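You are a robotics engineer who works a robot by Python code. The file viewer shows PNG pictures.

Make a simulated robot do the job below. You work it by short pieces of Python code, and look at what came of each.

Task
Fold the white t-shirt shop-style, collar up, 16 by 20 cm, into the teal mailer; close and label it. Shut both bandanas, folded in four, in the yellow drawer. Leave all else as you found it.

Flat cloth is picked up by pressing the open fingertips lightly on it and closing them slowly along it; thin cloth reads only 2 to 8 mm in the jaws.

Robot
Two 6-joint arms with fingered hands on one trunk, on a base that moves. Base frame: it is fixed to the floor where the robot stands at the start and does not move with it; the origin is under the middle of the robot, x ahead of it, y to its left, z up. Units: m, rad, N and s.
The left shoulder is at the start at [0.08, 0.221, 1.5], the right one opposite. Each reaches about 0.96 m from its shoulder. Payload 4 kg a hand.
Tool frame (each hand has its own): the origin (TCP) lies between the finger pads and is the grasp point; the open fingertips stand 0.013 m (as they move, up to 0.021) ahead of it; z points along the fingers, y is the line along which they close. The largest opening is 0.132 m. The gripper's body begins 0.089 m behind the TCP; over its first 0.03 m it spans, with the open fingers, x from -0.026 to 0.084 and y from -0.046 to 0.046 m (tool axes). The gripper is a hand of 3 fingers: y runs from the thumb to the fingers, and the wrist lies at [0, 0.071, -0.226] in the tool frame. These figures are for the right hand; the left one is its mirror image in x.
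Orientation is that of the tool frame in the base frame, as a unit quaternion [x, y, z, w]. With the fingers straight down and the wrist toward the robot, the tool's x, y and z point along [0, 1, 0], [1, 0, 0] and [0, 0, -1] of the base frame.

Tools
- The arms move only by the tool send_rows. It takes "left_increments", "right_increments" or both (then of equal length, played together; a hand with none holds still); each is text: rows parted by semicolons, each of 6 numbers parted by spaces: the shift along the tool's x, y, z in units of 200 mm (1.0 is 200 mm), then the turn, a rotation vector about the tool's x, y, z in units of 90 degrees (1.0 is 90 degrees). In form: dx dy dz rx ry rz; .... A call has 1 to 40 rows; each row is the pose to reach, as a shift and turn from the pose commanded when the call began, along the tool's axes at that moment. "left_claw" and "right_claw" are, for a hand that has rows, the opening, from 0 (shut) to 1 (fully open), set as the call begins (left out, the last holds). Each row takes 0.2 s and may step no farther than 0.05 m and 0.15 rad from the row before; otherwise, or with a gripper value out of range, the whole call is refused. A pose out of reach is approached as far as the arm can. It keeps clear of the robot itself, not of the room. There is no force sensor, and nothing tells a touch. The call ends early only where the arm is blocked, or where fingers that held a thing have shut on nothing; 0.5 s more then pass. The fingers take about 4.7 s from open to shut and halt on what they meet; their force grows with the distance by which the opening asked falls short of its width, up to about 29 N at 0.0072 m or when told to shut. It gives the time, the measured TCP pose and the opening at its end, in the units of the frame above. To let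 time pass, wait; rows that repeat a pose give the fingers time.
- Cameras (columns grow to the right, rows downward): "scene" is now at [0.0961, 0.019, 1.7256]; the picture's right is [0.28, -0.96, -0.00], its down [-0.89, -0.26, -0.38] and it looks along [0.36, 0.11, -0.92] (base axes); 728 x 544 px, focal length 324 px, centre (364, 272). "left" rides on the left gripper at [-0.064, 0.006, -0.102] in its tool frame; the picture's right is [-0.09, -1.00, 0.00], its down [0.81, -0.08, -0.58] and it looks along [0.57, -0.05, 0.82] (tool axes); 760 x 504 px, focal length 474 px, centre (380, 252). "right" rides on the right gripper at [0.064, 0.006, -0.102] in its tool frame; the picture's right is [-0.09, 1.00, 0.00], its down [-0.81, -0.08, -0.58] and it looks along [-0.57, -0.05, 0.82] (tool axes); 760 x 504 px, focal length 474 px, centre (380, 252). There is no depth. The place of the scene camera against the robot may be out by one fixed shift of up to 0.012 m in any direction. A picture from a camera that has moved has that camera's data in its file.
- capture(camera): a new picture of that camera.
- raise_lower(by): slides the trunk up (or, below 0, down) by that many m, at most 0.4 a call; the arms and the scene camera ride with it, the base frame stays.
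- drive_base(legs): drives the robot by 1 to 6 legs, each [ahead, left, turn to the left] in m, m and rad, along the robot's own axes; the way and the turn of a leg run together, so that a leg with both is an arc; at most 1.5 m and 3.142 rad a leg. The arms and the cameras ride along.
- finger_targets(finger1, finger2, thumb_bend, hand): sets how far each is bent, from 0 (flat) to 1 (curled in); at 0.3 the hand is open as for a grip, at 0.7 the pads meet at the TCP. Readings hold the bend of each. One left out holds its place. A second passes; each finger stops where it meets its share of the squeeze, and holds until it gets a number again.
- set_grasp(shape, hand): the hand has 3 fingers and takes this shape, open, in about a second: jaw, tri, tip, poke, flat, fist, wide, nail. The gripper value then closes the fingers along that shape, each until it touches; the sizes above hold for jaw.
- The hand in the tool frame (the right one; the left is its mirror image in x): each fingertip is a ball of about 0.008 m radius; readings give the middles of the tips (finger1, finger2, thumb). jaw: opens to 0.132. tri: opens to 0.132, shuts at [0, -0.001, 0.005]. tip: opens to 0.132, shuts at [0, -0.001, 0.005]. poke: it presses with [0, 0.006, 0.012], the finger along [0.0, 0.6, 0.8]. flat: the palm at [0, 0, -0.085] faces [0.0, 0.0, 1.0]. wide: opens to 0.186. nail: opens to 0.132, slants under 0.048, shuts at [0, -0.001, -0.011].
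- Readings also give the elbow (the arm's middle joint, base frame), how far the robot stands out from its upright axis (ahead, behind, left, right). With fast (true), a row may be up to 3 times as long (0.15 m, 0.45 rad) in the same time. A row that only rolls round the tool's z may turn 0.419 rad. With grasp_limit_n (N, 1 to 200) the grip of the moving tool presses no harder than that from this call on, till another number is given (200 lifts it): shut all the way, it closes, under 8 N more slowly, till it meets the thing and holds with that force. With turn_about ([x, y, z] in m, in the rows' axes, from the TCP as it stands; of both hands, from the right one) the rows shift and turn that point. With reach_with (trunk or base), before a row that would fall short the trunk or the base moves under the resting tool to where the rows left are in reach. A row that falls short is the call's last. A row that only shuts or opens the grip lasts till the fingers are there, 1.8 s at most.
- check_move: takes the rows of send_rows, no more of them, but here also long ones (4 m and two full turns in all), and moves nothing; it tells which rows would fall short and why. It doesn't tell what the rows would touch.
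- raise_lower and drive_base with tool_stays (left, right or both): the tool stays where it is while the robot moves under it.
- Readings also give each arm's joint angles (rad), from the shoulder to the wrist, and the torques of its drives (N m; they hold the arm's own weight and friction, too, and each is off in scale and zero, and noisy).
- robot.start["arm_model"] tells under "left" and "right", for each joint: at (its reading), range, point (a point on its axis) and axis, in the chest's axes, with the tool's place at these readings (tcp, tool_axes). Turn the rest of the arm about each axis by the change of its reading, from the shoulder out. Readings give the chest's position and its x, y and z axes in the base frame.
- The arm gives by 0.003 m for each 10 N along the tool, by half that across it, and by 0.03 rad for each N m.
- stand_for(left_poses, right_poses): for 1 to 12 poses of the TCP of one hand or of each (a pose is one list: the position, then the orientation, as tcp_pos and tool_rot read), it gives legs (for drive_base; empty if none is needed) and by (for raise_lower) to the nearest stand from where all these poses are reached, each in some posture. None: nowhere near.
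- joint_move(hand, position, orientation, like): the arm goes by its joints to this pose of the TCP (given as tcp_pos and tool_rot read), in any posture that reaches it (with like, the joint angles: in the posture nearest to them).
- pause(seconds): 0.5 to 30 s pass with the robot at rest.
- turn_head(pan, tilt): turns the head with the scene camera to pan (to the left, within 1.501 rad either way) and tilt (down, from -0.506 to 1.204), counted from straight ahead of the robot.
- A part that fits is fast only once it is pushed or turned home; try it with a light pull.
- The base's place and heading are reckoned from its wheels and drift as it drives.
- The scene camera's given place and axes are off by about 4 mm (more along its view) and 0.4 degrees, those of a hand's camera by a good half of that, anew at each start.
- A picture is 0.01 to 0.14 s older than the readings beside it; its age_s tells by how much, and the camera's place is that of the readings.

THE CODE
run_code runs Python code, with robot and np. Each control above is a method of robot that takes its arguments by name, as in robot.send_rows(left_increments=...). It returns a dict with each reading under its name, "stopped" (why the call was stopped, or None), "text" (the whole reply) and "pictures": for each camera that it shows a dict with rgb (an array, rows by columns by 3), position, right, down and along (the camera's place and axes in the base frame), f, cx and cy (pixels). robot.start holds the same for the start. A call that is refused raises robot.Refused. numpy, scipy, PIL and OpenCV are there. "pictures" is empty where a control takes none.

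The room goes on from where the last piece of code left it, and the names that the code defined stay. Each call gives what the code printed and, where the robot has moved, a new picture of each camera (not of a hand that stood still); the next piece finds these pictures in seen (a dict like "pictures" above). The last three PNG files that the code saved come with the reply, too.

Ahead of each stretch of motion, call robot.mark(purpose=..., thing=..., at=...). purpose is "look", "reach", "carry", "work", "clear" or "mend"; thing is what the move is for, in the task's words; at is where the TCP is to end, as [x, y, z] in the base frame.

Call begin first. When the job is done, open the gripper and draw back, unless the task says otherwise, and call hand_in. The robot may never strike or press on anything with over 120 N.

Request:
begin()

```text
The code runs in /workdir/runs/start0.
t: 0.0
left_tcp_pos: [0.6047, 0.3483, 0.883]
left_tool_rot: [0.707, 0.707, -0.001, 0.0]
left_gripper_width: 0.132
left_shape: jaw
left_bend: [0.3, 0.3, 0.3]
left_fingertips: [[-0.0124, 0.0747, 0.0044], [0.0119, 0.0735, 0.0052], [-0.0003, -0.0757, 0.0042]]
left_joint angles: [0.211, 0.834, 0.0, 0.349, -0.141, -1.866, -0.204]
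left_joint torques: [-0.36, 22.06, -1.54, 4.89, -0.32, -0.74, -0.35]
left_elbow: [0.376, 0.284, 1.276]
right_tcp_pos: [0.5557, -0.1086, 0.8577]
right_tool_rot: [0.707, 0.707, -0.001, -0.001]
right_gripper_width: 0.132
right_shape: jaw
right_bend: [0.3, 0.3, 0.3]
right_fingertips: [[0.0119, 0.0733, 0.0045], [-0.0119, 0.0742, 0.0061], [0.0004, -0.0752, 0.0043]]
right_joint angles: [-0.202, 0.557, 0.0, 0.78, 0.145, -2.019, 0.218]
right_joint torques: [-0.65, 17.81, 2.55, 5.66, 0.51, -0.22, -0.15]
right_elbow: [0.306, -0.174, 1.201]
trunk travel left (down, up): [-0.752, 0.088]
robot x, y, heading: [-0.001, 0.0014, 0.004]
stands out: [0.74, 0.29, 0.4, 0.3]
chest position: [0.0052, 0.001, 1.4995]
chest axes: [[1.0, 0.0, -0.0035], [0.0, 1.0, -0.0007], [0.0035, 0.0007, 1.0]]
head pan, tilt: [0.288, 1.176]
at 0 s; pictures: scene, right, left
```

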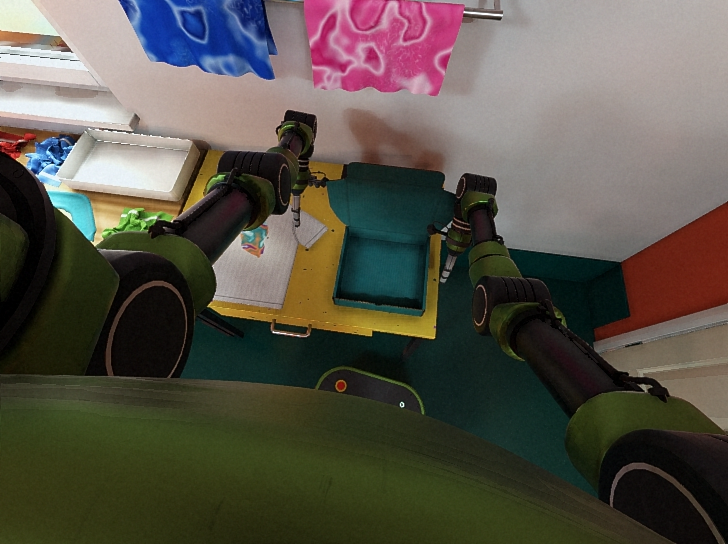

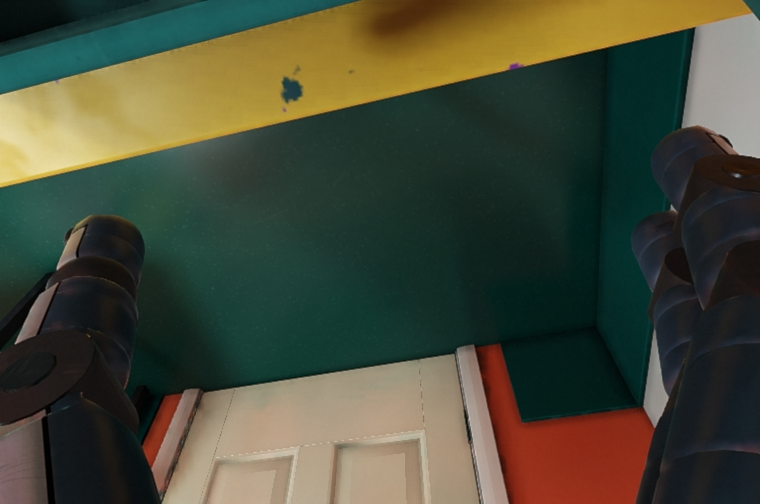

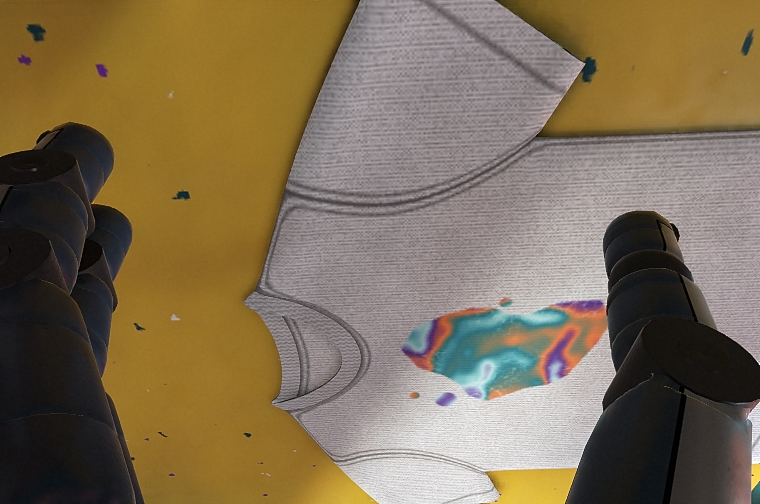

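```python
import os, json, time
print(os.getcwd(), os.listdir('.'))
s=robot.start
for k,v in s.items():
    if k=='pictures':
        for c,p in v.items():
            print(c,{kk:(vv if kk!='rgb' else vv.shape) for kk,vv in p.items()})
    else: print(k, v)
print([m for m in dir(robot) if not m.startswith('_')])
```

```text
/workdir/runs/start0 ['now.json', '.link', '.new', '.mark', '.shown', 'printed.txt', 'pics']
stopped None
text t: 0.0
left_tcp_pos: [0.6047, 0.3483, 0.883]
left_tool_rot: [0.707, 0.707, -0.001, 0.0]
left_gripper_width: 0.132
left_shape: jaw
left_bend: [0.3, 0.3, 0.3]
left_fingertips: [[-0.0124, 0.0747, 0.0044], [0.0119, 0.0735, 0.0052], [-0.0003, -0.0757, 0.0042]]
left_joint angles: [0.211, 0.834, 0.0, 0.349, -0.141, -1.866, -0.204]
left_joint torques: [-0.36, 22.06, -1.54, 4.89, -0.32, -0.74, -0.35]
left_elbow: [0.376, 0.284, 1.276]
right_tcp_pos: [0.5557, -0.1086, 0.8577]
right_tool_rot: [0.707, 0.707, -0.001, -0.001]
right_gripper_width: 0.132
right_shape: jaw
right_bend: [0.3, 0.3, 0.3]
right_fingertips: [[0.0119, 0.0733, 0.0045], [-0.0119, 0.0742, 0.0061], [0.0004, -0.0752, 0.0043]]
right_joint angles: [-0.202, 0.557, 0.0, 0.78, 0.145, -2.019, 0.218]
right_joint torques: [-0.65, 17.81, 2.55, 5.66, 0.51, -0.22, -0.15]
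right_elbow: [0.306, -0.174, 1.201]
trunk travel left (down, up): [-0.752, 0.088]
robot x, y, heading: [-0.001, 0.0014, 0.004]
stands out: [0.74, 0.29, 0.4, 0.3]
chest position: [0.0052, 0.001, 1.4995]
chest axes: [[1.0, 0.0, -0.0035], [0.0, 1.0, -0.0007], [0.0035, 0.0007, 1.0]]
head pan, tilt: [0.288, 1.176]
t 0.0
left_tcp_pos [0.6047, 0.3483, 0.883]
left_tool_rot [0.707, 0.707, -0.001, 0.0]
left_gripper_width 0.132
left_shape jaw
left_bend [0.3, 0.3, 0.3]
left_fingertips [[-0.0124, 0.0747, 0.0044], [0.0119, 0.0735, 0.0052], [-0.0003, -0.0757, 0.0042]]
left_joint angles [0.211, 0.834, 0.0, 0.349, -0.141, -1.866, -0.204]
left_joint torques [-0.36, 22.06, -1.54, 4.89, -0.32, -0.74, -0.35]
left_elbow [0.376, 0.284, 1.276]
right_tcp_pos [0.5557, -0.1086, 0.8577]
right_tool_rot [0.707, 0.707, -0.001, -0.001]
right_gripper_width 0.132
right_shape jaw
right_bend [0.3, 0.3, 0.3]
right_fingertips [[0.0119, 0.0733, 0.0045], [-0.0119, 0.0742, 0.0061], [0.0004, -0.0752, 0.0043]]
right_joint angles [-0.202, 0.557, 0.0, 0.78, 0.145, -2.019, 0.218]
right_joint torques [-0.65, 17.81, 2.55, 5.66, 0.51, -0.22, -0.15]
right_elbow [0.306, -0.174, 1.201]
trunk travel left (down, up) [-0.752, 0.088]
robot x, y, heading [-0.001, 0.0014, 0.004]
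stands out [0.74, 0.29, 0.4, 0.3]
chest position [0.0052, 0.001, 1.4995]
chest axes [[1.0, 0.0, -0.0035], [0.0, 1.0, -0.0007], [0.0035, 0.0007, 1.0]]
head pan, tilt [0.288, 1.176]
scene {'position': array([0.0961, 0.019 , 1.7256]), 'right': array([ 2.843e-01, -9.587e-01, -3.000e-04]), 'down': array([-0.8865, -0.2627, -0.3808]), 'along': array([ 0.365 ,  0.1086, -0.9246]), 'f': 324.5, 'cx': 364.0, 'cy': 272.0, 'age_s': 0.031, 'rgb': (544, 728, 3)}
right {'position': array([ 0.5621, -0.0452,  0.9596]), 'right': array([ 0.9957, -0.0923, -0.0037]), 'down': array([-0.0734, -0.8147,  0.5753]), 'along': array([-0.0561, -0.5726, -0.818 ]), 'f': 473.9, 'cx': 380.0, 'cy': 252.0, 'age_s': 0.029, 'rgb': (504, 760, 3)}
left {'position': array([0.6107, 0.2845, 0.9846]), 'right': array([-0.9956, -0.0932,  0.0035]), 'down': array([-0.0743,  0.8149,  0.5749]), 'along': array([-0.0564,  0.5721, -0.8182]), 'f': 473.9, 'cx': 380.0, 'cy': 252.0, 'age_s': 0.031, 'rgb': (504, 760, 3)}
arm_model {'left': {'at': [0.21118, 0.83374, 0.0, 0.34889, -0.14085, -1.86541, -0.20438], 'range': [[-1.8675, 1.8675], [-1.15192, 2.16421], [0.0, 0.0], [0.03491, 2.56563], [-2.86234, 2.86234], [-2.00713, 2.00713], [-3.00197, 3.00197]], 'point': [[0.0744, 0.2197, 0.1042], [0.0748, 0.2198, 0.0006], [0.1565, 0.2373, -0.0748], [0.372, 0.2835, -0.2223], [0.4573, 0.3018, -0.2985], [0.6681, 0.347, -0.3858], [0.6233, 0.347, -0.4396]], 'axis': [[-0.0035, -0.0007, 1.0], [0.2096, -0.9778, 0.0001], [0.0, 0.0, 0.0], [0.2096, -0.9778, 0.0001], [-0.9064, -0.1943, 0.3751], [0.156, -0.9792, -0.1301], [0.6389, -0.0004, 0.7693]], 'slides': [False, False, False, False, False, False, False], 'tcp': [0.5985, 0.3471, -0.6117], 'tool_axes': [[0.0001, 1.0, 0.0005], [1.0, -0.0001, 0.0051], [0.0051, 0.0005, -1.0]]}, 'right': {'at': [-0.20246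, 0.55728, 0.0, 0.77981, 0.14416, -2.01987, 0.21886], 'range': [[-1.8675, 1.8675], [-1.15192, 2.16421], [0.0, 0.0], [0.03491, 2.56563], [-2.86234, 2.86234], [-2.00713, 2.00713], [-3.00197, 3.00197]], 'point': [[0.0744, -0.2219, 0.1039], [0.0748, -0.2219, 0.0003], [0.1334, -0.2098, -0.095], [0.3016, -0.1753, -0.2971], [0.3976, -0.1556, -0.359], [0.6194, -0.11, -0.412], [0.5746, -0.11, -0.4658]], 'axis': [[0.0035, 0.0007, -1.0], [0.2012, -0.9796, 0.0], [0.0, 0.0, 0.0], [0.2012, -0.9796, 0.0], [0.9538, 0.1959, -0.228], [0.167, -0.976, -0.1399], [-0.6392, 0.0009, -0.7691]], 'slides': [False, False, False, False, False, False, False], 'tcp': [0.5497, -0.1098, -0.6379], 'tool_axes': [[0.0, 1.0, 0.0012], [1.0, 0.0, 0.0047], [0.0047, 0.0012, -1.0]]}}
['Refused', 'start']
at 0 s; pictures: none, as the robot has not moved
```

```python
import numpy as np, cv2
from PIL import Image
from scipy.spatial.transform import Rotation as R, Slerp
def save(img,name,scale=1,crop=None,gamma=None):
    a=img
    if crop is not None:
        x0,y0,x1,y1=crop; a=a[y0:y1,x0:x1]
    if gamma: a=(255*(a/255.)**gamma).astype(np.uint8)
    if scale!=1: a=cv2.resize(a,None,fx=scale,fy=scale,interpolation=cv2.INTER_CUBIC)
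    Image.fromarray(a).save(name)
def ray(p,u,v):
    d=np.array(p['along'])+np.array(p['right'])*(u-p['cx'])/p['f']+np.array(p['down'])*(v-p['cy'])/p['f']
    return np.array(p['position']),d
def onz(p,u,v,z):
    o,d=ray(p,u,v); return o+d*(z-o[2])/d[2]
def onx(p,u,v,x):
    o,d=ray(p,u,v); return o+d*(x-o[0])/d[0]
def ony(p,u,v,y):
    o,d=ray(p,u,v); return o+d*(y-o[1])/d[1]
def proj(p,X):
    X=np.array(X,float)-np.array(p['position'])
    z=X@np.array(p['along'])
    return np.stack([p['cx']+p['f']*(X@np.array(p['right']))/z, p['cy']+p['f']*(X@np.array(p['down']))/z],-1)
def tri(*obs):
    A=np.zeros((3,3));b=np.zeros(3);L=[]
    for p,u,v in obs:
        o,d=ray(p,u,v); d=d/np.linalg.norm(d); M=np.eye(3)-np.outer(d,d); A+=M;b+=M@o;L.append((o,M))
    X=np.linalg.solve(A,b)
    return X,[round(float(np.linalg.norm(M@(X-o))),4) for o,M in L]
P0=robot.start['pictures']
save(P0['scene']['rgb'],'a.png',4,(170,100,500,360),0.8)
save(P0['scene']['rgb'],'b.png',4,(0,0,300,260),0.8)
save(P0['scene']['rgb'],'c.png',4,(230,0,530,200),0.8)
np.set_printoptions(precision=4,suppress=True,linewidth=160)
print(os.listdir('pics'))
```

```text
['001_scene.png', '001_right.png', '000_scene.png', '000_left.json', '001_right.json', '000_left.png', '000_scene.json', '000_right.png', '001_left.png', '001_left.json', '001_scene.json', '000_right.json']
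at 0 s; pictures: a.png, b.png, c.png
```

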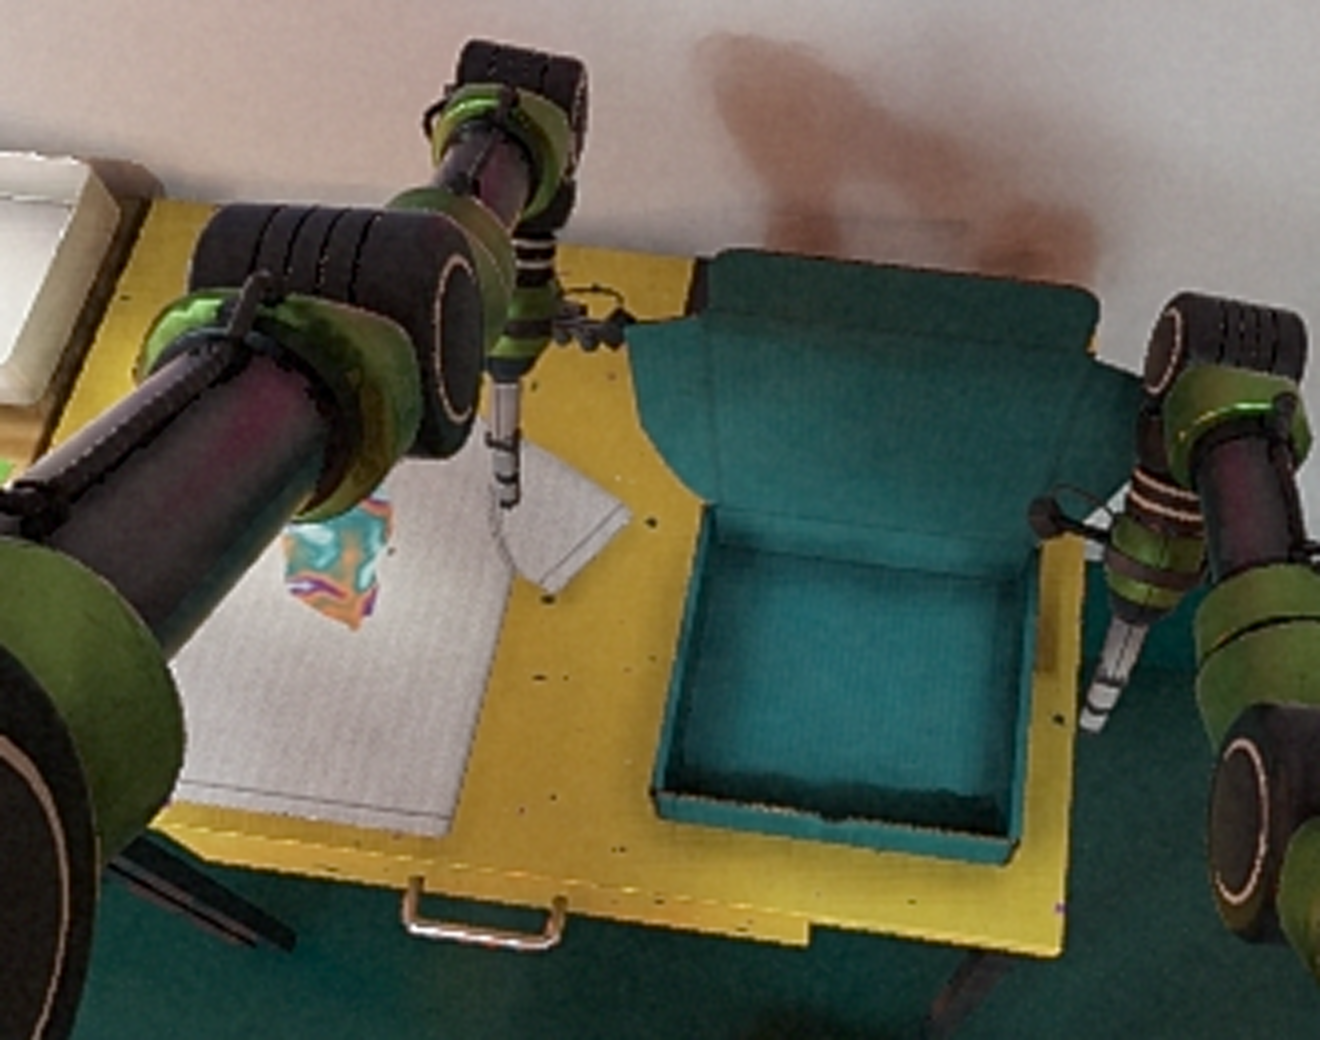

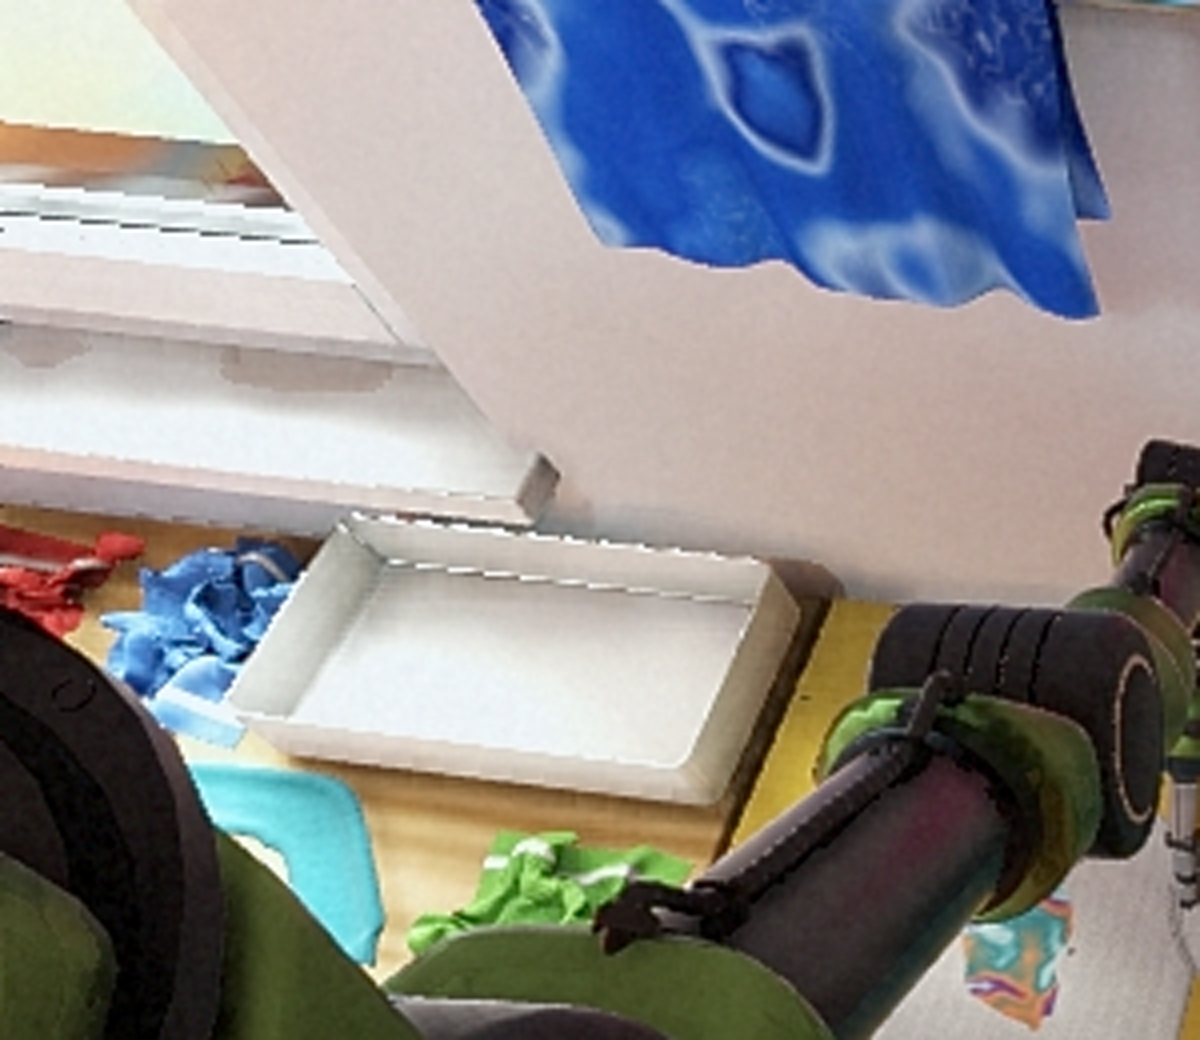

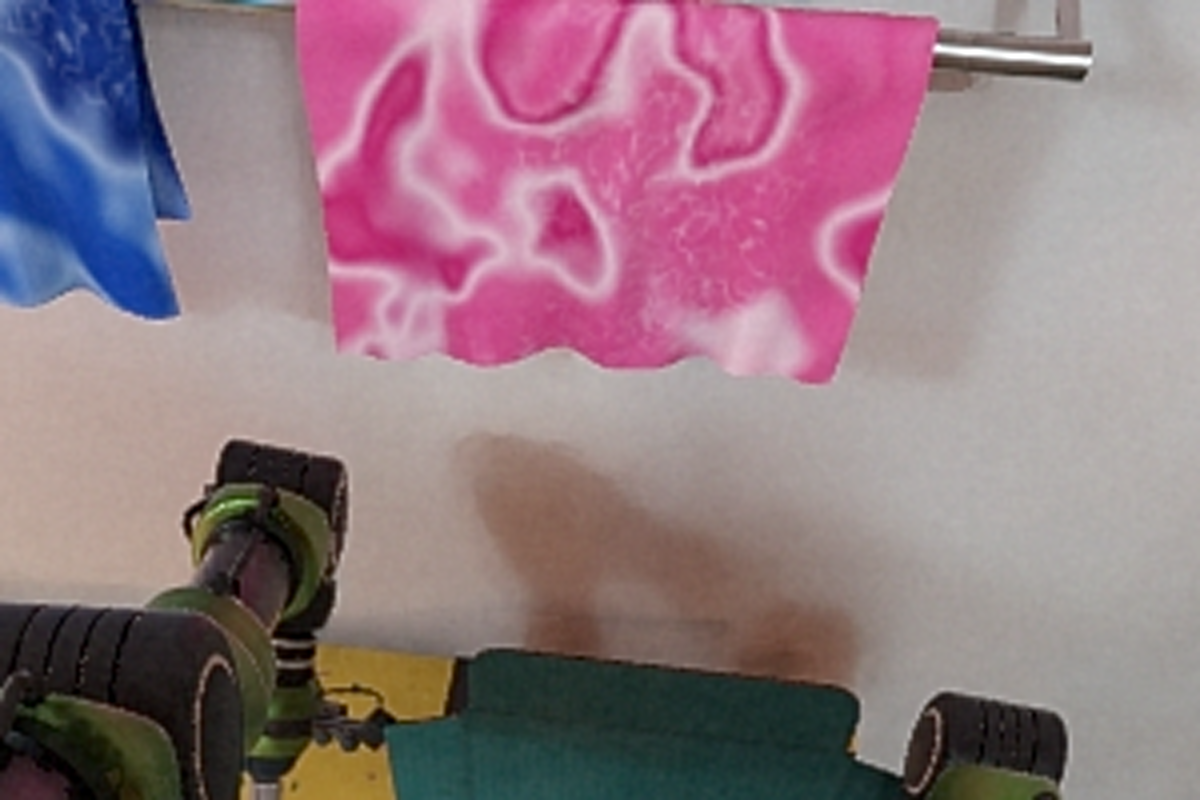

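```python
robot.mark(purpose="look",thing="bandanas, label and room",at=[0.6047,0.3483,0.883])
r=robot.turn_head(pan=0.25,tilt=0.65)
A1=robot.capture(camera='scene')['pictures']['scene']
save(A1['rgb'],'a.png',2,None,0.8)
r=robot.turn_head(pan=1.0,tilt=0.75)
A2=robot.capture(camera='scene')['pictures']['scene']
save(A2['rgb'],'b.png',2,None,0.8)
print({k:v for k,v in A1.items() if k!='rgb'})
print({k:v for k,v in A2.items() if k!='rgb'})
```

```text
{'position': array([0.1305, 0.0253, 1.7688]), 'right': array([ 0.2475, -0.9689, -0.0002]), 'down': array([-0.5877, -0.15  , -0.795 ]), 'along': array([ 0.7703,  0.1969, -0.6065]), 'f': 324.5, 'cx': 364.0, 'cy': 272.0, 'age_s': 0.017}
{'position': array([0.0861, 0.0791, 1.7592]), 'right': array([ 0.8417, -0.5399, -0.0026]), 'down': array([-0.3707, -0.5745, -0.7298]), 'along': array([ 0.3925,  0.6152, -0.6837]), 'f': 324.5, 'cx': 364.0, 'cy': 272.0, 'age_s': 0.021}
at 3 s; pictures: scene, a.png, b.png
```

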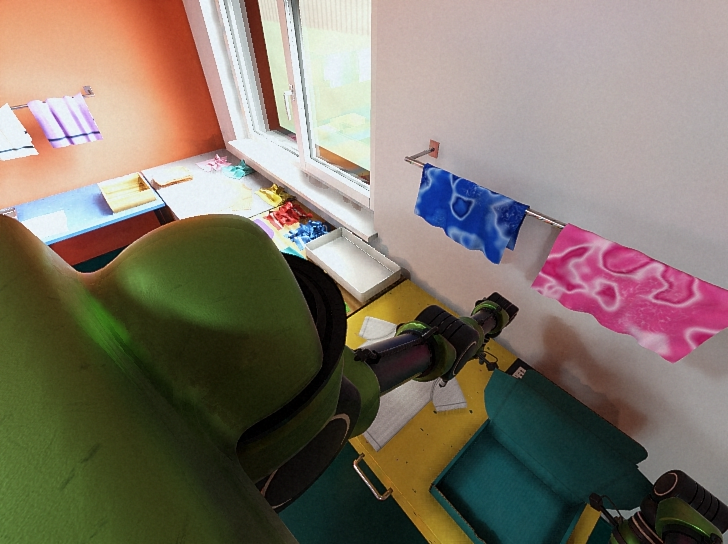

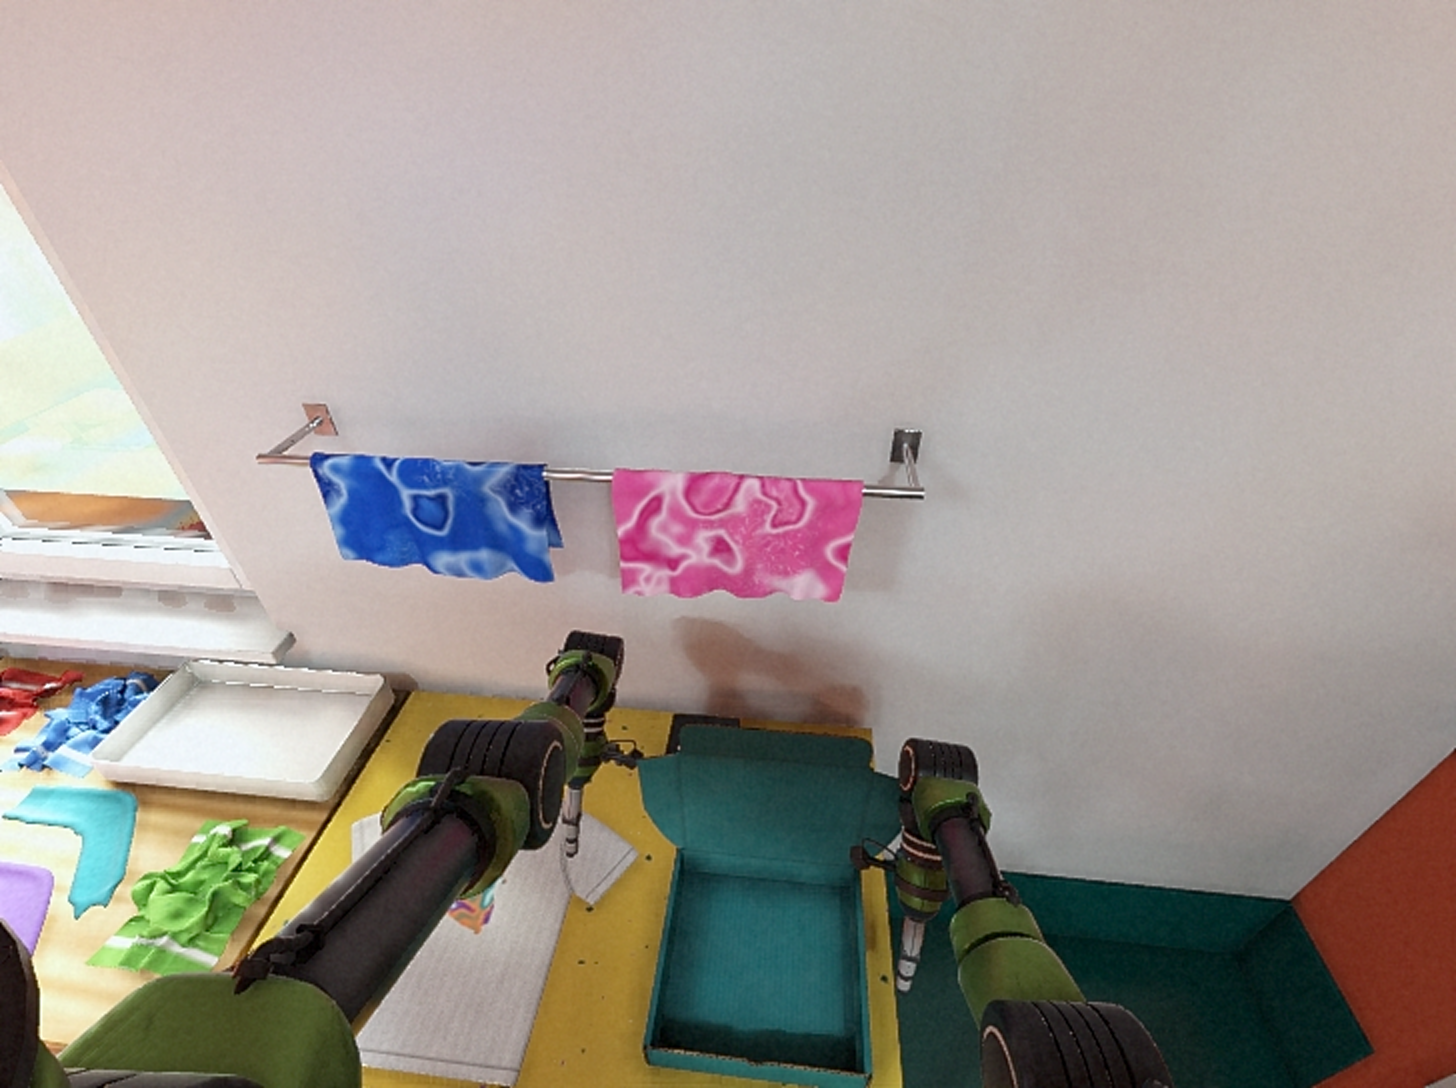

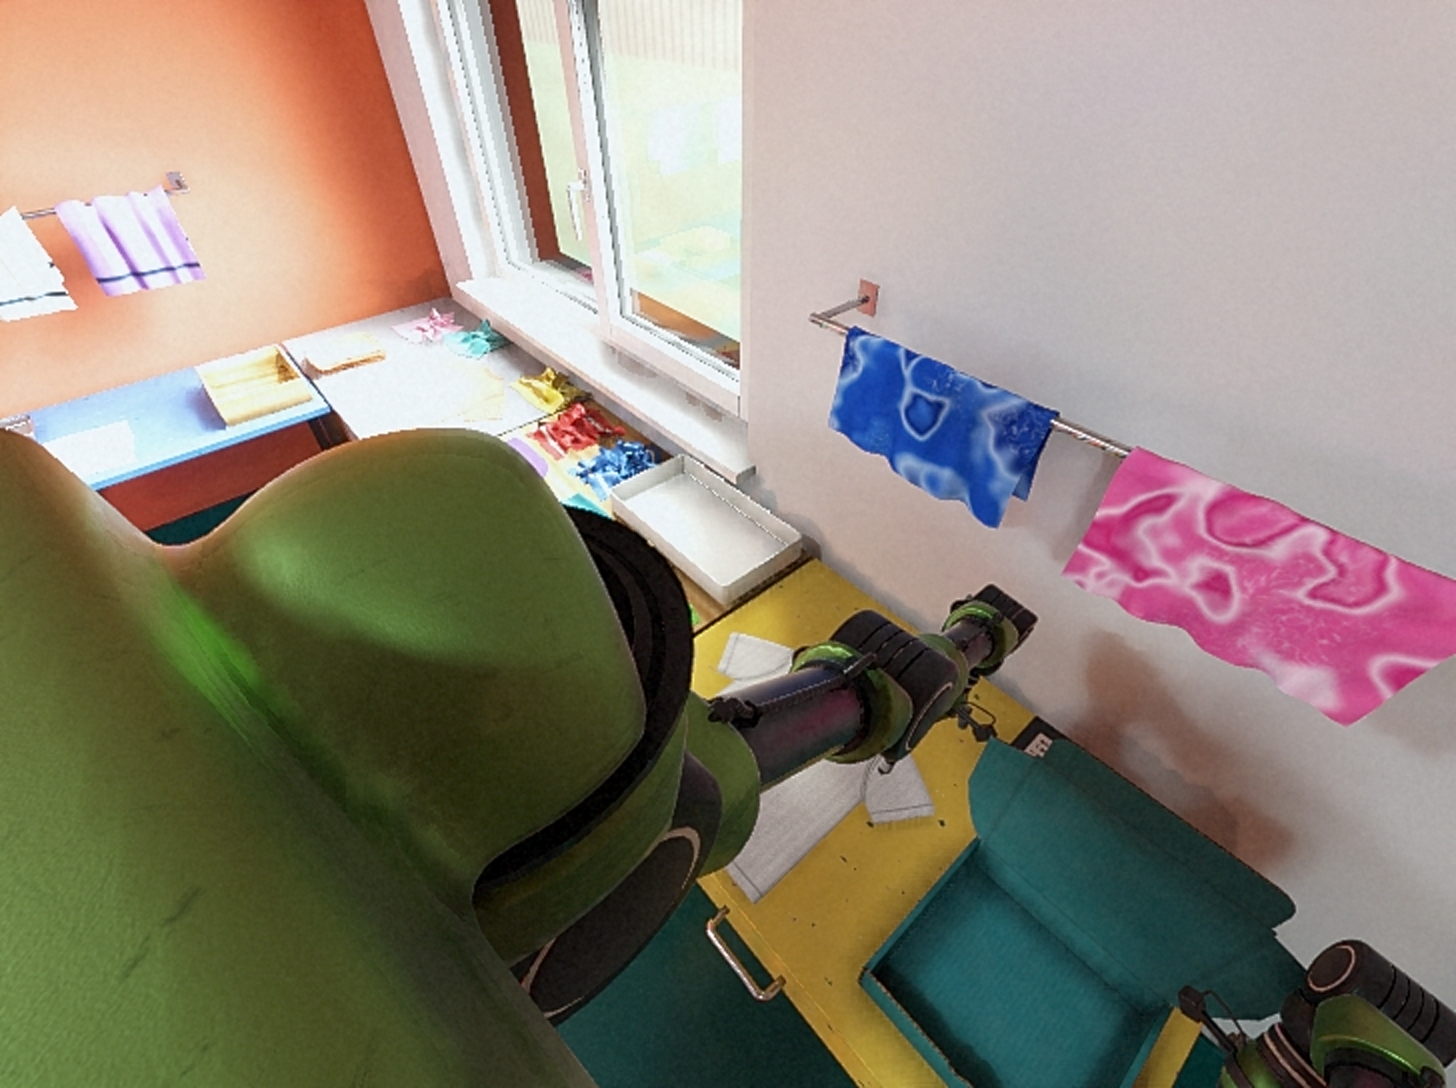

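```python
S0=P0['scene'];L0=P0['left'];R0=P0['right']
print('cuff',tri((L0,585,65),(S0,307.75,248.5)))
print('pit',tri((L0,537,137),(S0,298.75,242)))
print('spot',tri((L0,589,69),(S0,307,249.75)))
print('spot2',tri((R0,291,89),(S0,170+1059/4,100+719/4)))
print('spot3',tri((L0,748,42),(S0,170+539/4,100+678/4)))
save(L0['rgb'],'a.png',2,None,0.7)
save(A2['rgb'],'b.png',5,(400,320,660,544),0.7)
save(A1['rgb'],'c.png',5,(260,330,500,544),0.7)
```

```text
cuff (array([0.5082, 0.3344, 0.7528]), [0.0031, 0.0031])
pit (array([0.5214, 0.371 , 0.754 ]), [0.0035, 0.0035])
spot (array([0.5044, 0.3364, 0.7497]), [0.0029, 0.0029])
spot2 (array([ 0.518 , -0.0957,  0.7578]), [0.0042, 0.0042])
spot3 (array([0.435 , 0.3181, 0.75  ]), [0.0032, 0.0032])
at 3 s; pictures: a.png, b.png, c.png
```

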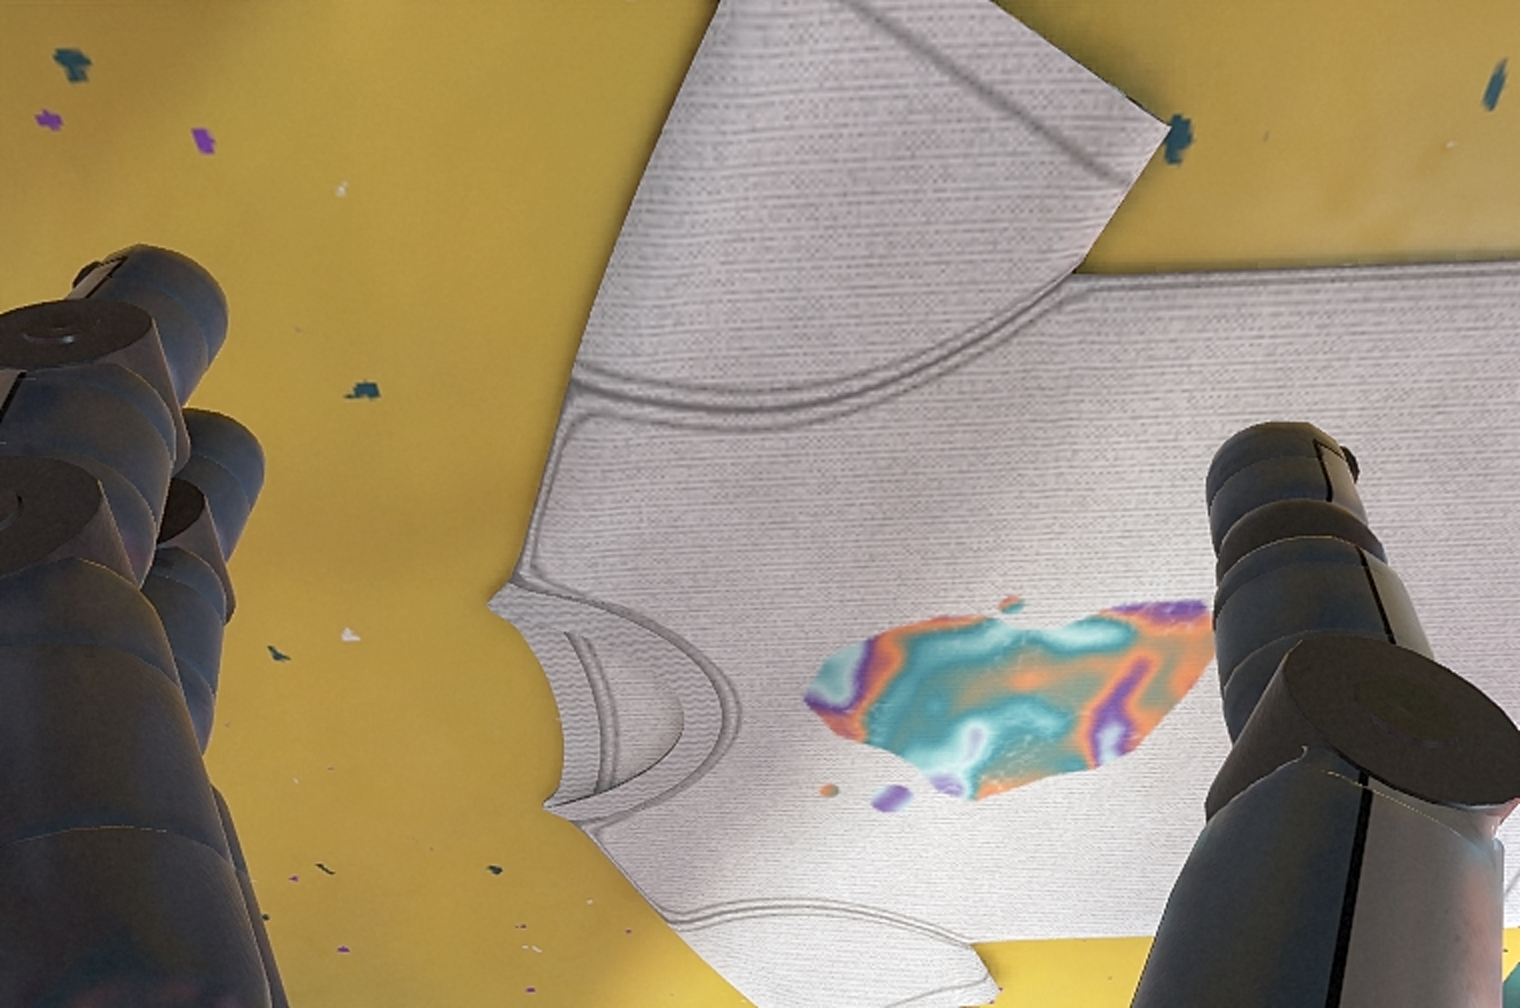

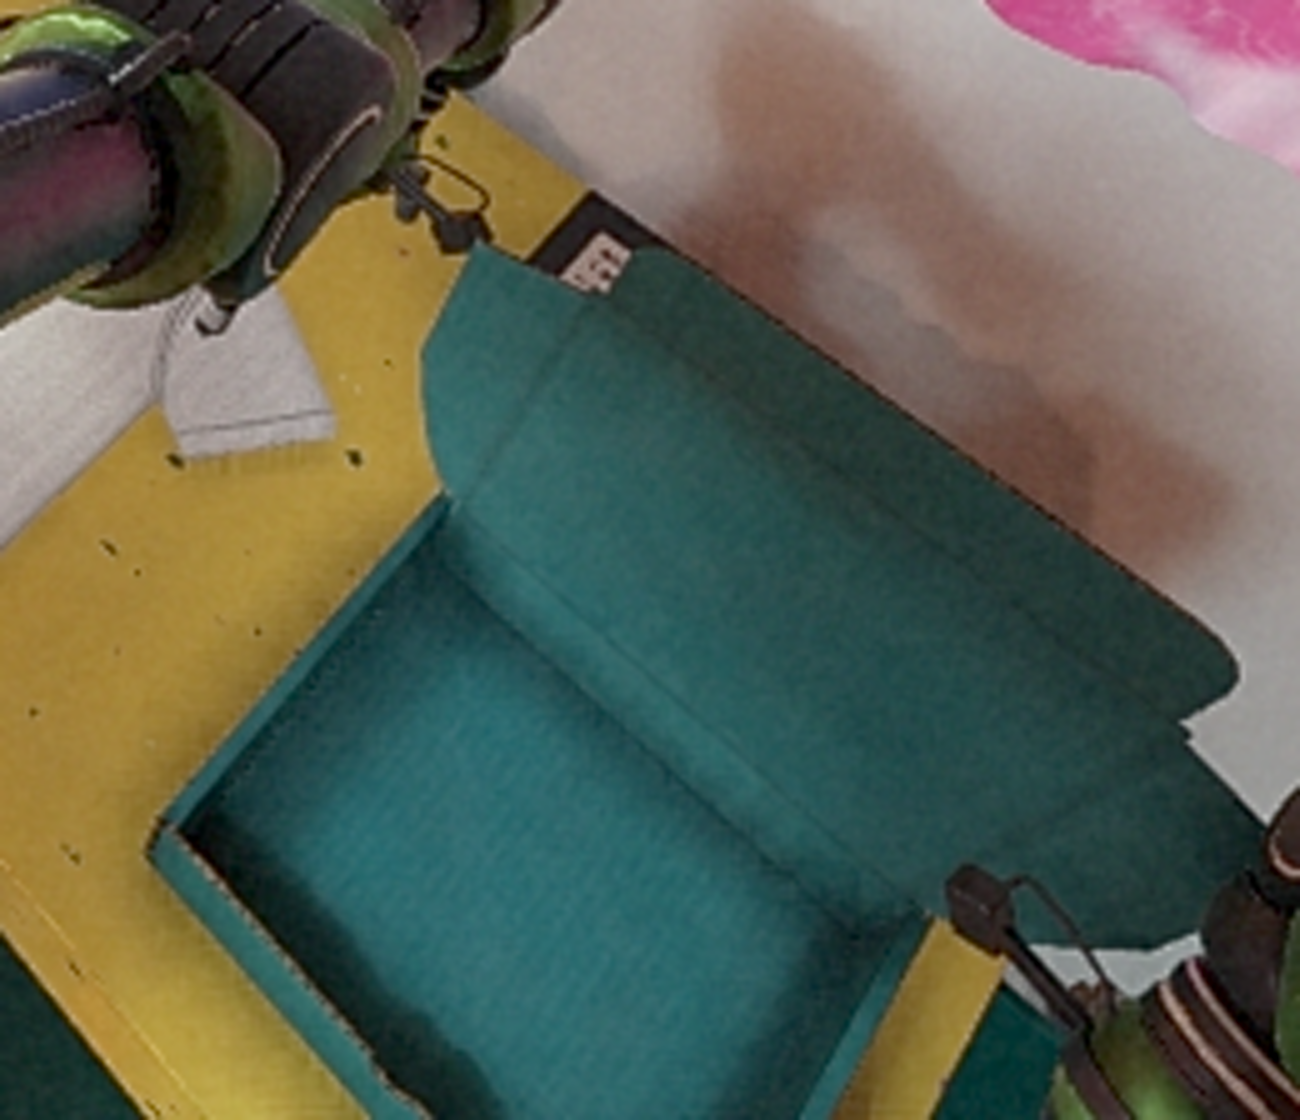

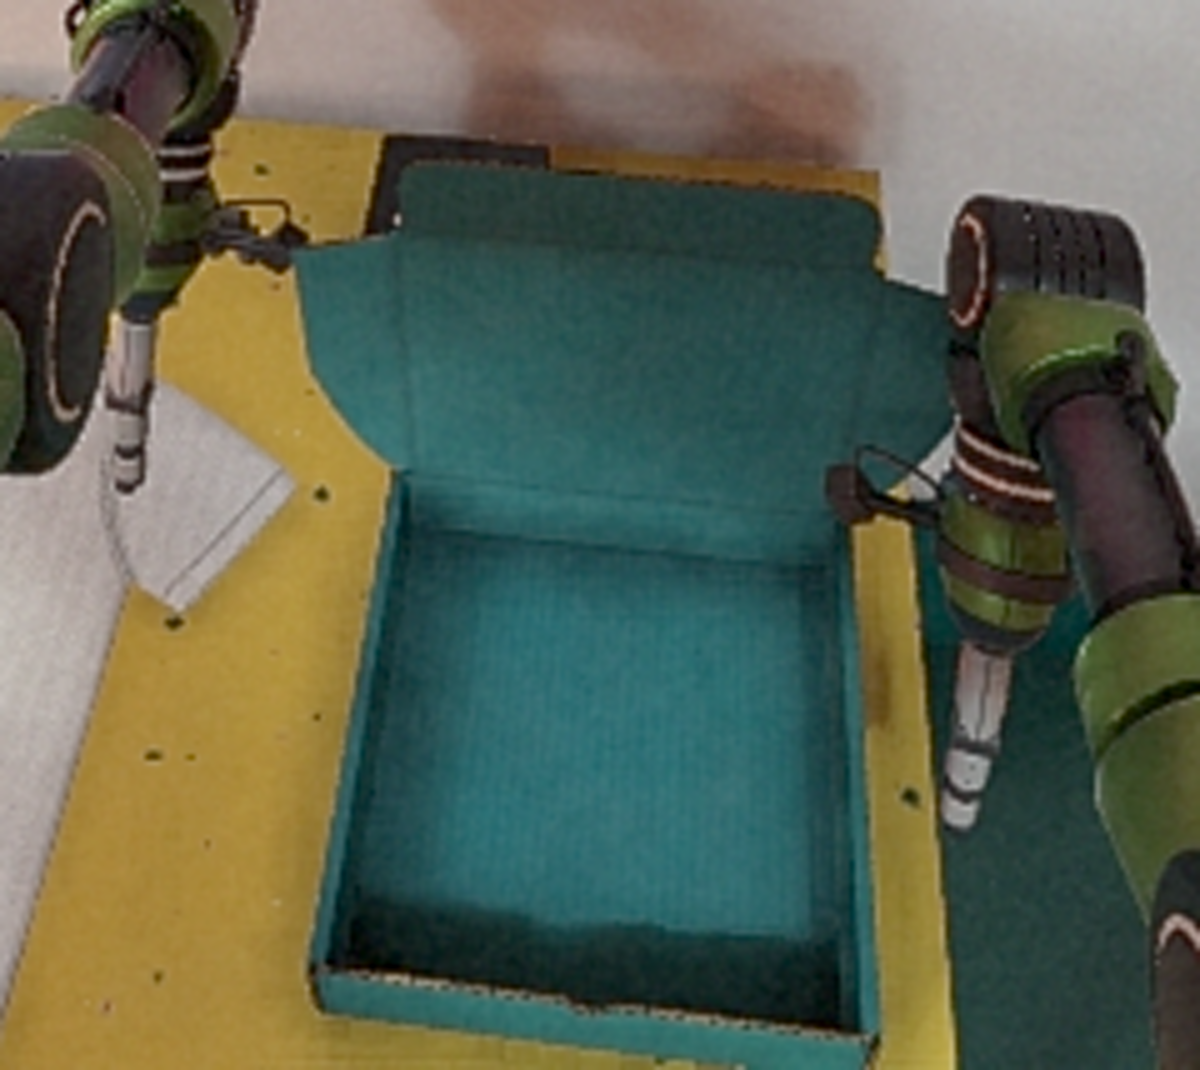

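```python
ZT=0.75
def ortho(p,x0,x1,y0,y1,z,res=0.001,grid=0.05,gamma=0.8,frame=None):
    # picture up = +x, picture left = +y ; frame=(origin xy, yaw) optional
    xs=np.arange(x1,x0,-res); ys=np.arange(y1,y0,-res)
    X,Y=np.meshgrid(xs,ys,indexing='ij')
    if frame is not None:
        o,a=frame; Xw=o[0]+np.cos(a)*X-np.sin(a)*Y; Yw=o[1]+np.sin(a)*X+np.cos(a)*Y
    else: Xw,Yw=X,Y
    Pw=np.stack([Xw,Yw,np.full_like(X,z)],-1)
    uv=proj(p,Pw).astype(np.float32)
    beh=((Pw-np.array(p['position']))@np.array(p['along']))<=0.01
    uv[beh]=-10
    im=cv2.remap(p['rgb'],uv[...,0],uv[...,1],cv2.INTER_CUBIC)
    im=(255*(im/255.)**gamma).astype(np.uint8).copy()
    if grid:
        ov=im.copy()
        for x in np.arange(np.ceil(x0/grid)*grid,x1,grid):
            r=int(round((x1-x)/res)); cv2.line(ov,(0,r),(im.shape[1],r),(255,255,255),1)
        for y in np.arange(np.ceil(y0/grid)*grid,y1,grid):
            c=int(round((y1-y)/res)); cv2.line(ov,(c,0),(c,im.shape[0]),(255,255,255),1)
        im=cv2.addWeighted(ov,0.3,im,0.7,0)
        for x in np.arange(np.ceil(x0/grid)*grid,x1,grid):
            r=int(round((x1-x)/res)); cv2.putText(im,'%.2f'%x,(2,r-2),0,0.45,(255,0,0),1)
        for y in np.arange(np.ceil(y0/grid)*grid,y1,grid):
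            c=int(round((y1-y)/res)); cv2.putText(im,'%.2f'%y,(c+2,14),0,0.45,(255,0,0),1)
    return im
save(ortho(S0,0.15,1.1,-0.25,1.05,ZT),'a.png')
save(ortho(L0,0.25,0.9,0.2,0.9,ZT,0.0007),'b.png')
for n,(u,v) in dict(fr=(170+1059/4,100+955/4),fl=(170+150/4,100+825/4),bl=(170+155/4,100+199/4),bm=(170+695/4,100+259/4)).items(): print(n,onz(S0,u,v,ZT))
print('br',onz(A1,260+878/5,330+172/5,ZT))
```

```text
fr [ 0.334  -0.1312  0.75  ]
fl [0.2319 0.5684 0.75  ]
bl [0.7993 0.8512 0.75  ]
bm [0.8781 0.3308 0.75  ]
br [ 0.9348 -0.0476  0.75  ]
at 3 s; pictures: a.png, b.png
```

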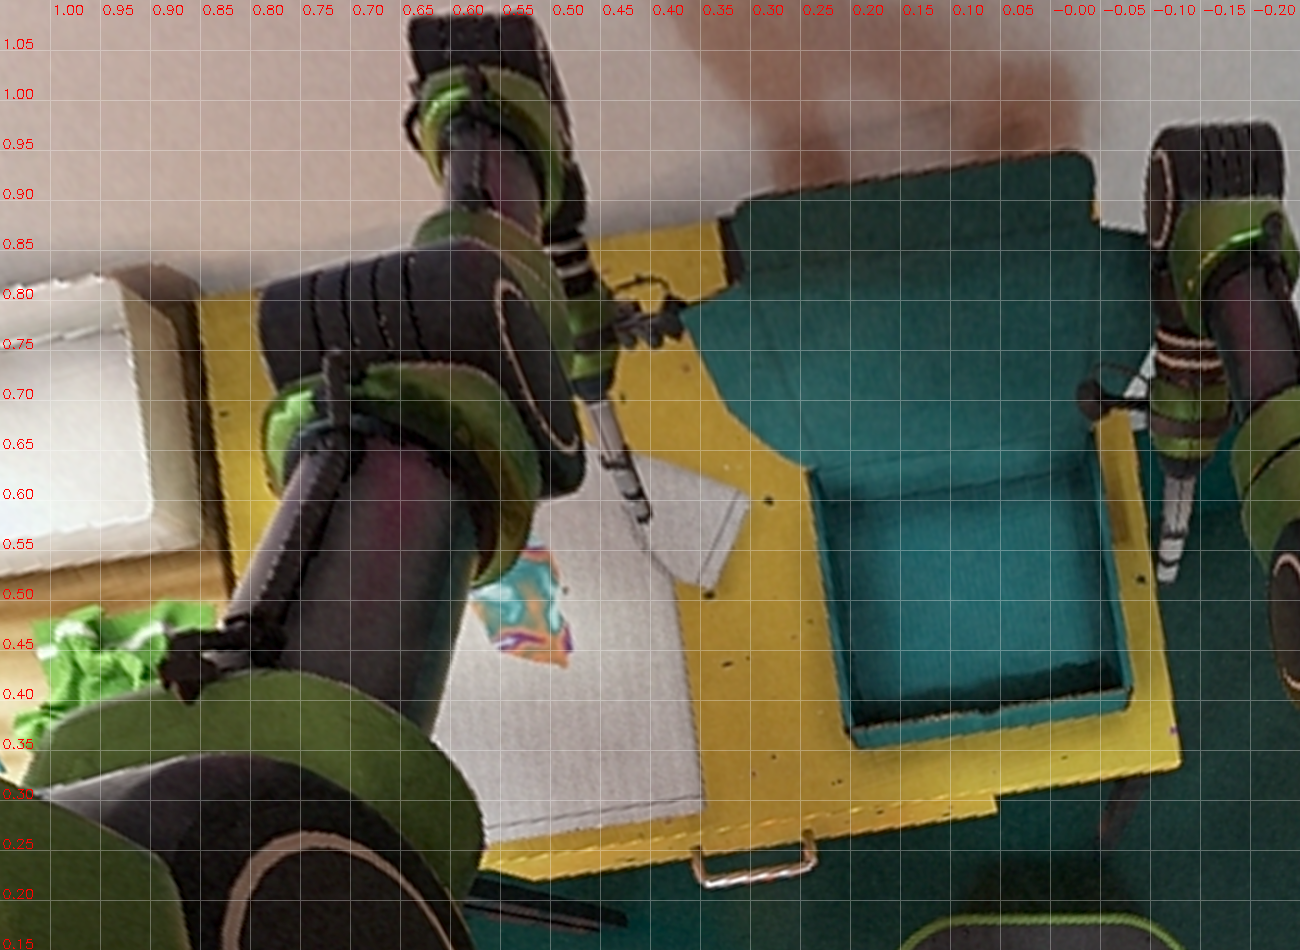

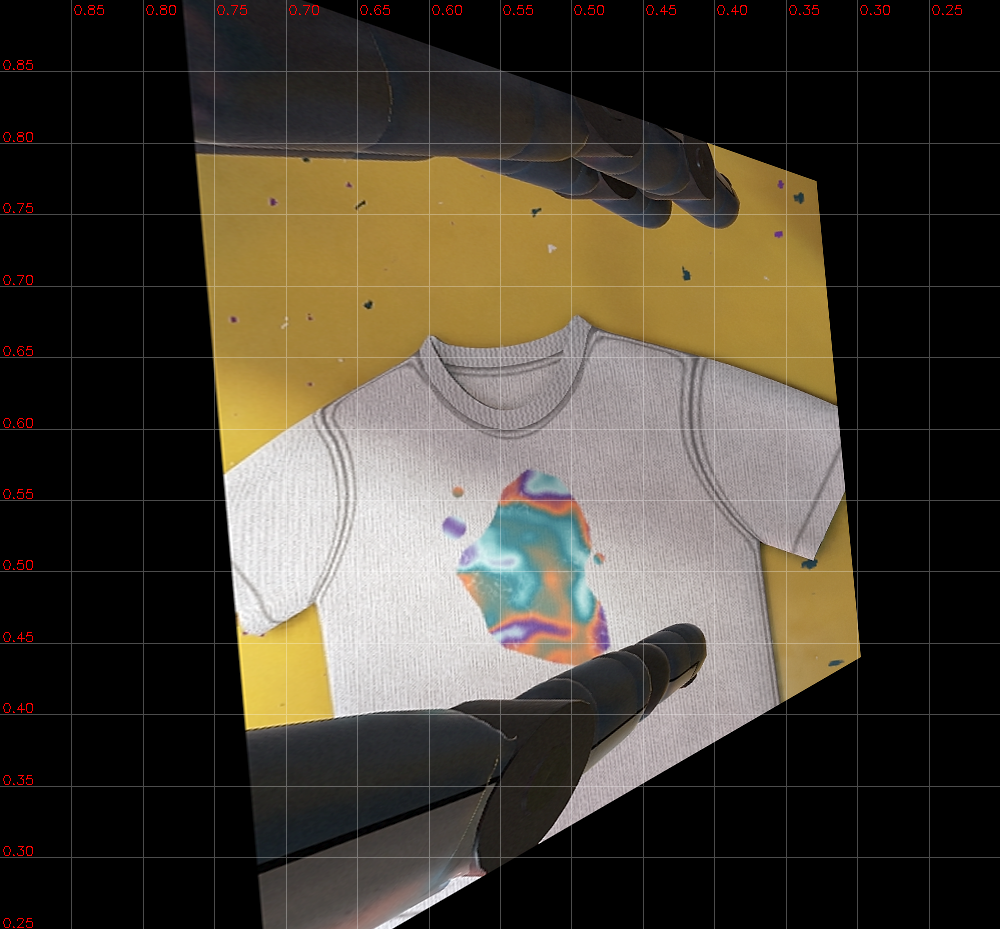

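```python
TO=np.array([0.334,-0.131]); TA=0.143
def toT(P,o=None,a=None):
    o=TO if o is None else o; a=TA if a is None else a
    P=np.array(P,float); d=P[...,:2]-o; c,s_=np.cos(a),np.sin(a)
    Q=P.copy(); Q[...,0]=c*d[...,0]+s_*d[...,1]; Q[...,1]=-s_*d[...,0]+c*d[...,1]; return Q
def toB(P):
    P=np.array(P,float); c,s_=np.cos(TA),np.sin(TA)
    Q=P.copy(); Q[...,0]=TO[0]+c*P[...,0]-s_*P[...,1]; Q[...,1]=TO[1]+s_*P[...,0]+c*P[...,1]; return Q
def camT(p):
    Rz=R.from_euler('z',-TA); q=dict(p)
    q['position']=toT(p['position'])
    for k in('right','down','along'): q[k]=Rz.apply(np.array(p[k],float))
    return q
s0,a1,a2,l0,r0=map(camT,(S0,A1,A2,L0,R0))
print('rail R end',tri((s0,230+1090/4,60/4),(a1,924/2,493/2)))
print('rail L end',tri((a2,811/2,318/2),(a1,258/2,458/2)))
print('plate L',tri((a2,868/2,297/2),(a1,320/2,419/2)))
for X in(0.6,0.62,0.64):
    pl=onx(a1,320/2,419/2,X);pr=onx(a1,906/2,445/2,X)
    print(X,pl,pr,onz(a1,258/2,458/2,pl[2]),onz(a1,924/2,493/2,pr[2]))
print('pink BL',tri((s0,230+337/4,352/4),(a2,1063/2,574/2)))
print('pink BR',tri((s0,230+832/4,383/4),(a2,1349/2,724/2)))
print('blue BL',tri((s0,605/4,245/4),(a2,829/2,426/2)))
print('blue BR',tri((s0,1099/4,315/4),(a2,998/2,528/2)))
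# mailer
print('box FL bottom',onz(a1,260+320/5,330+1010/5,ZT),'FR bottom',onz(s0,170+1010/4,100+864/4,ZT), onz(s0,170+660/4,100+817/4,ZT))
for h in (0.05,0.06,0.07):
    print(h,onz(s0,170+653/4,100+790/4,ZT+h),onz(s0,170+1020/4,100+838/4,ZT+h),onz(s0,170+706/4,100+503/4,ZT+h))
print('inner back',onz(a1,260+412/5,330+530/5,ZT+0.003),onz(a1,260+830/5,330+567/5,ZT+0.003))
print('dust tip',tri((s0,170+627/4,100+325/4),(a2,400+480/5,320+243/5),(a1,260+295/5,330+250/5)))
save(ortho(s0,-0.15,0.7,-0.1,1.0,ZT),'a.png')
save(ortho(l0,-0.05,0.55,0.35,1.0,ZT,0.0007),'b.png')
print(toT([0,0,0]))
```

```text
rail R end (array([0.5092, 0.0188, 1.3382]), [0.0013, 0.0013])
rail L end (array([0.4956, 0.8761, 1.3413]), [0.0012, 0.0012])
plate L (array([0.6065, 0.8601, 1.3457]), [0.001, 0.001])
0.6 [0.6    0.8544 1.3481] [0.6    0.0318 1.3541] [0.4867 0.867  1.3481] [0.4841 0.0236 1.3541]
0.62 [0.62   0.8716 1.3373] [0.62   0.0279 1.3435] [0.5038 0.8845 1.3373] [0.5011 0.0195 1.3435]
0.64 [0.64   0.8889 1.3265] [0.64   0.0241 1.3328] [0.5209 0.9021 1.3265] [0.5181 0.0154 1.3328]
pink BL (array([0.4397, 0.3928, 1.1987]), [0.0029, 0.0029])
pink BR (array([0.4507, 0.11  , 1.2039]), [0.0038, 0.0038])
blue BL (array([0.4569, 0.7869, 1.2087]), [0.0014, 0.0014])
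blue BR (array([0.4536, 0.4894, 1.2   ]), [0.0023, 0.0023])
box FL bottom [0.0618 0.3114 0.75  ] FR bottom [0.0645 0.0414 0.75  ] [0.0625 0.3148 0.75  ]
0.05 [0.0682 0.3169 0.8   ] [0.0709 0.0429 0.8   ] [0.317  0.3184 0.8   ]
0.06 [0.0652 0.3154 0.81  ] [0.0678 0.0444 0.81  ] [0.3112 0.3169 0.81  ]
0.07 [0.0621 0.314  0.82  ] [0.0647 0.0459 0.82  ] [0.3055 0.3154 0.82  ]
inner back [0.303  0.3032 0.753 ] [0.3081 0.0461 0.753 ]
dust tip (array([0.2785, 0.3453, 1.0736]), [0.0022, 0.0008, 0.0014])
[-0.3119  0.1773  0.    ]
at 3 s; pictures: a.png, b.png
```

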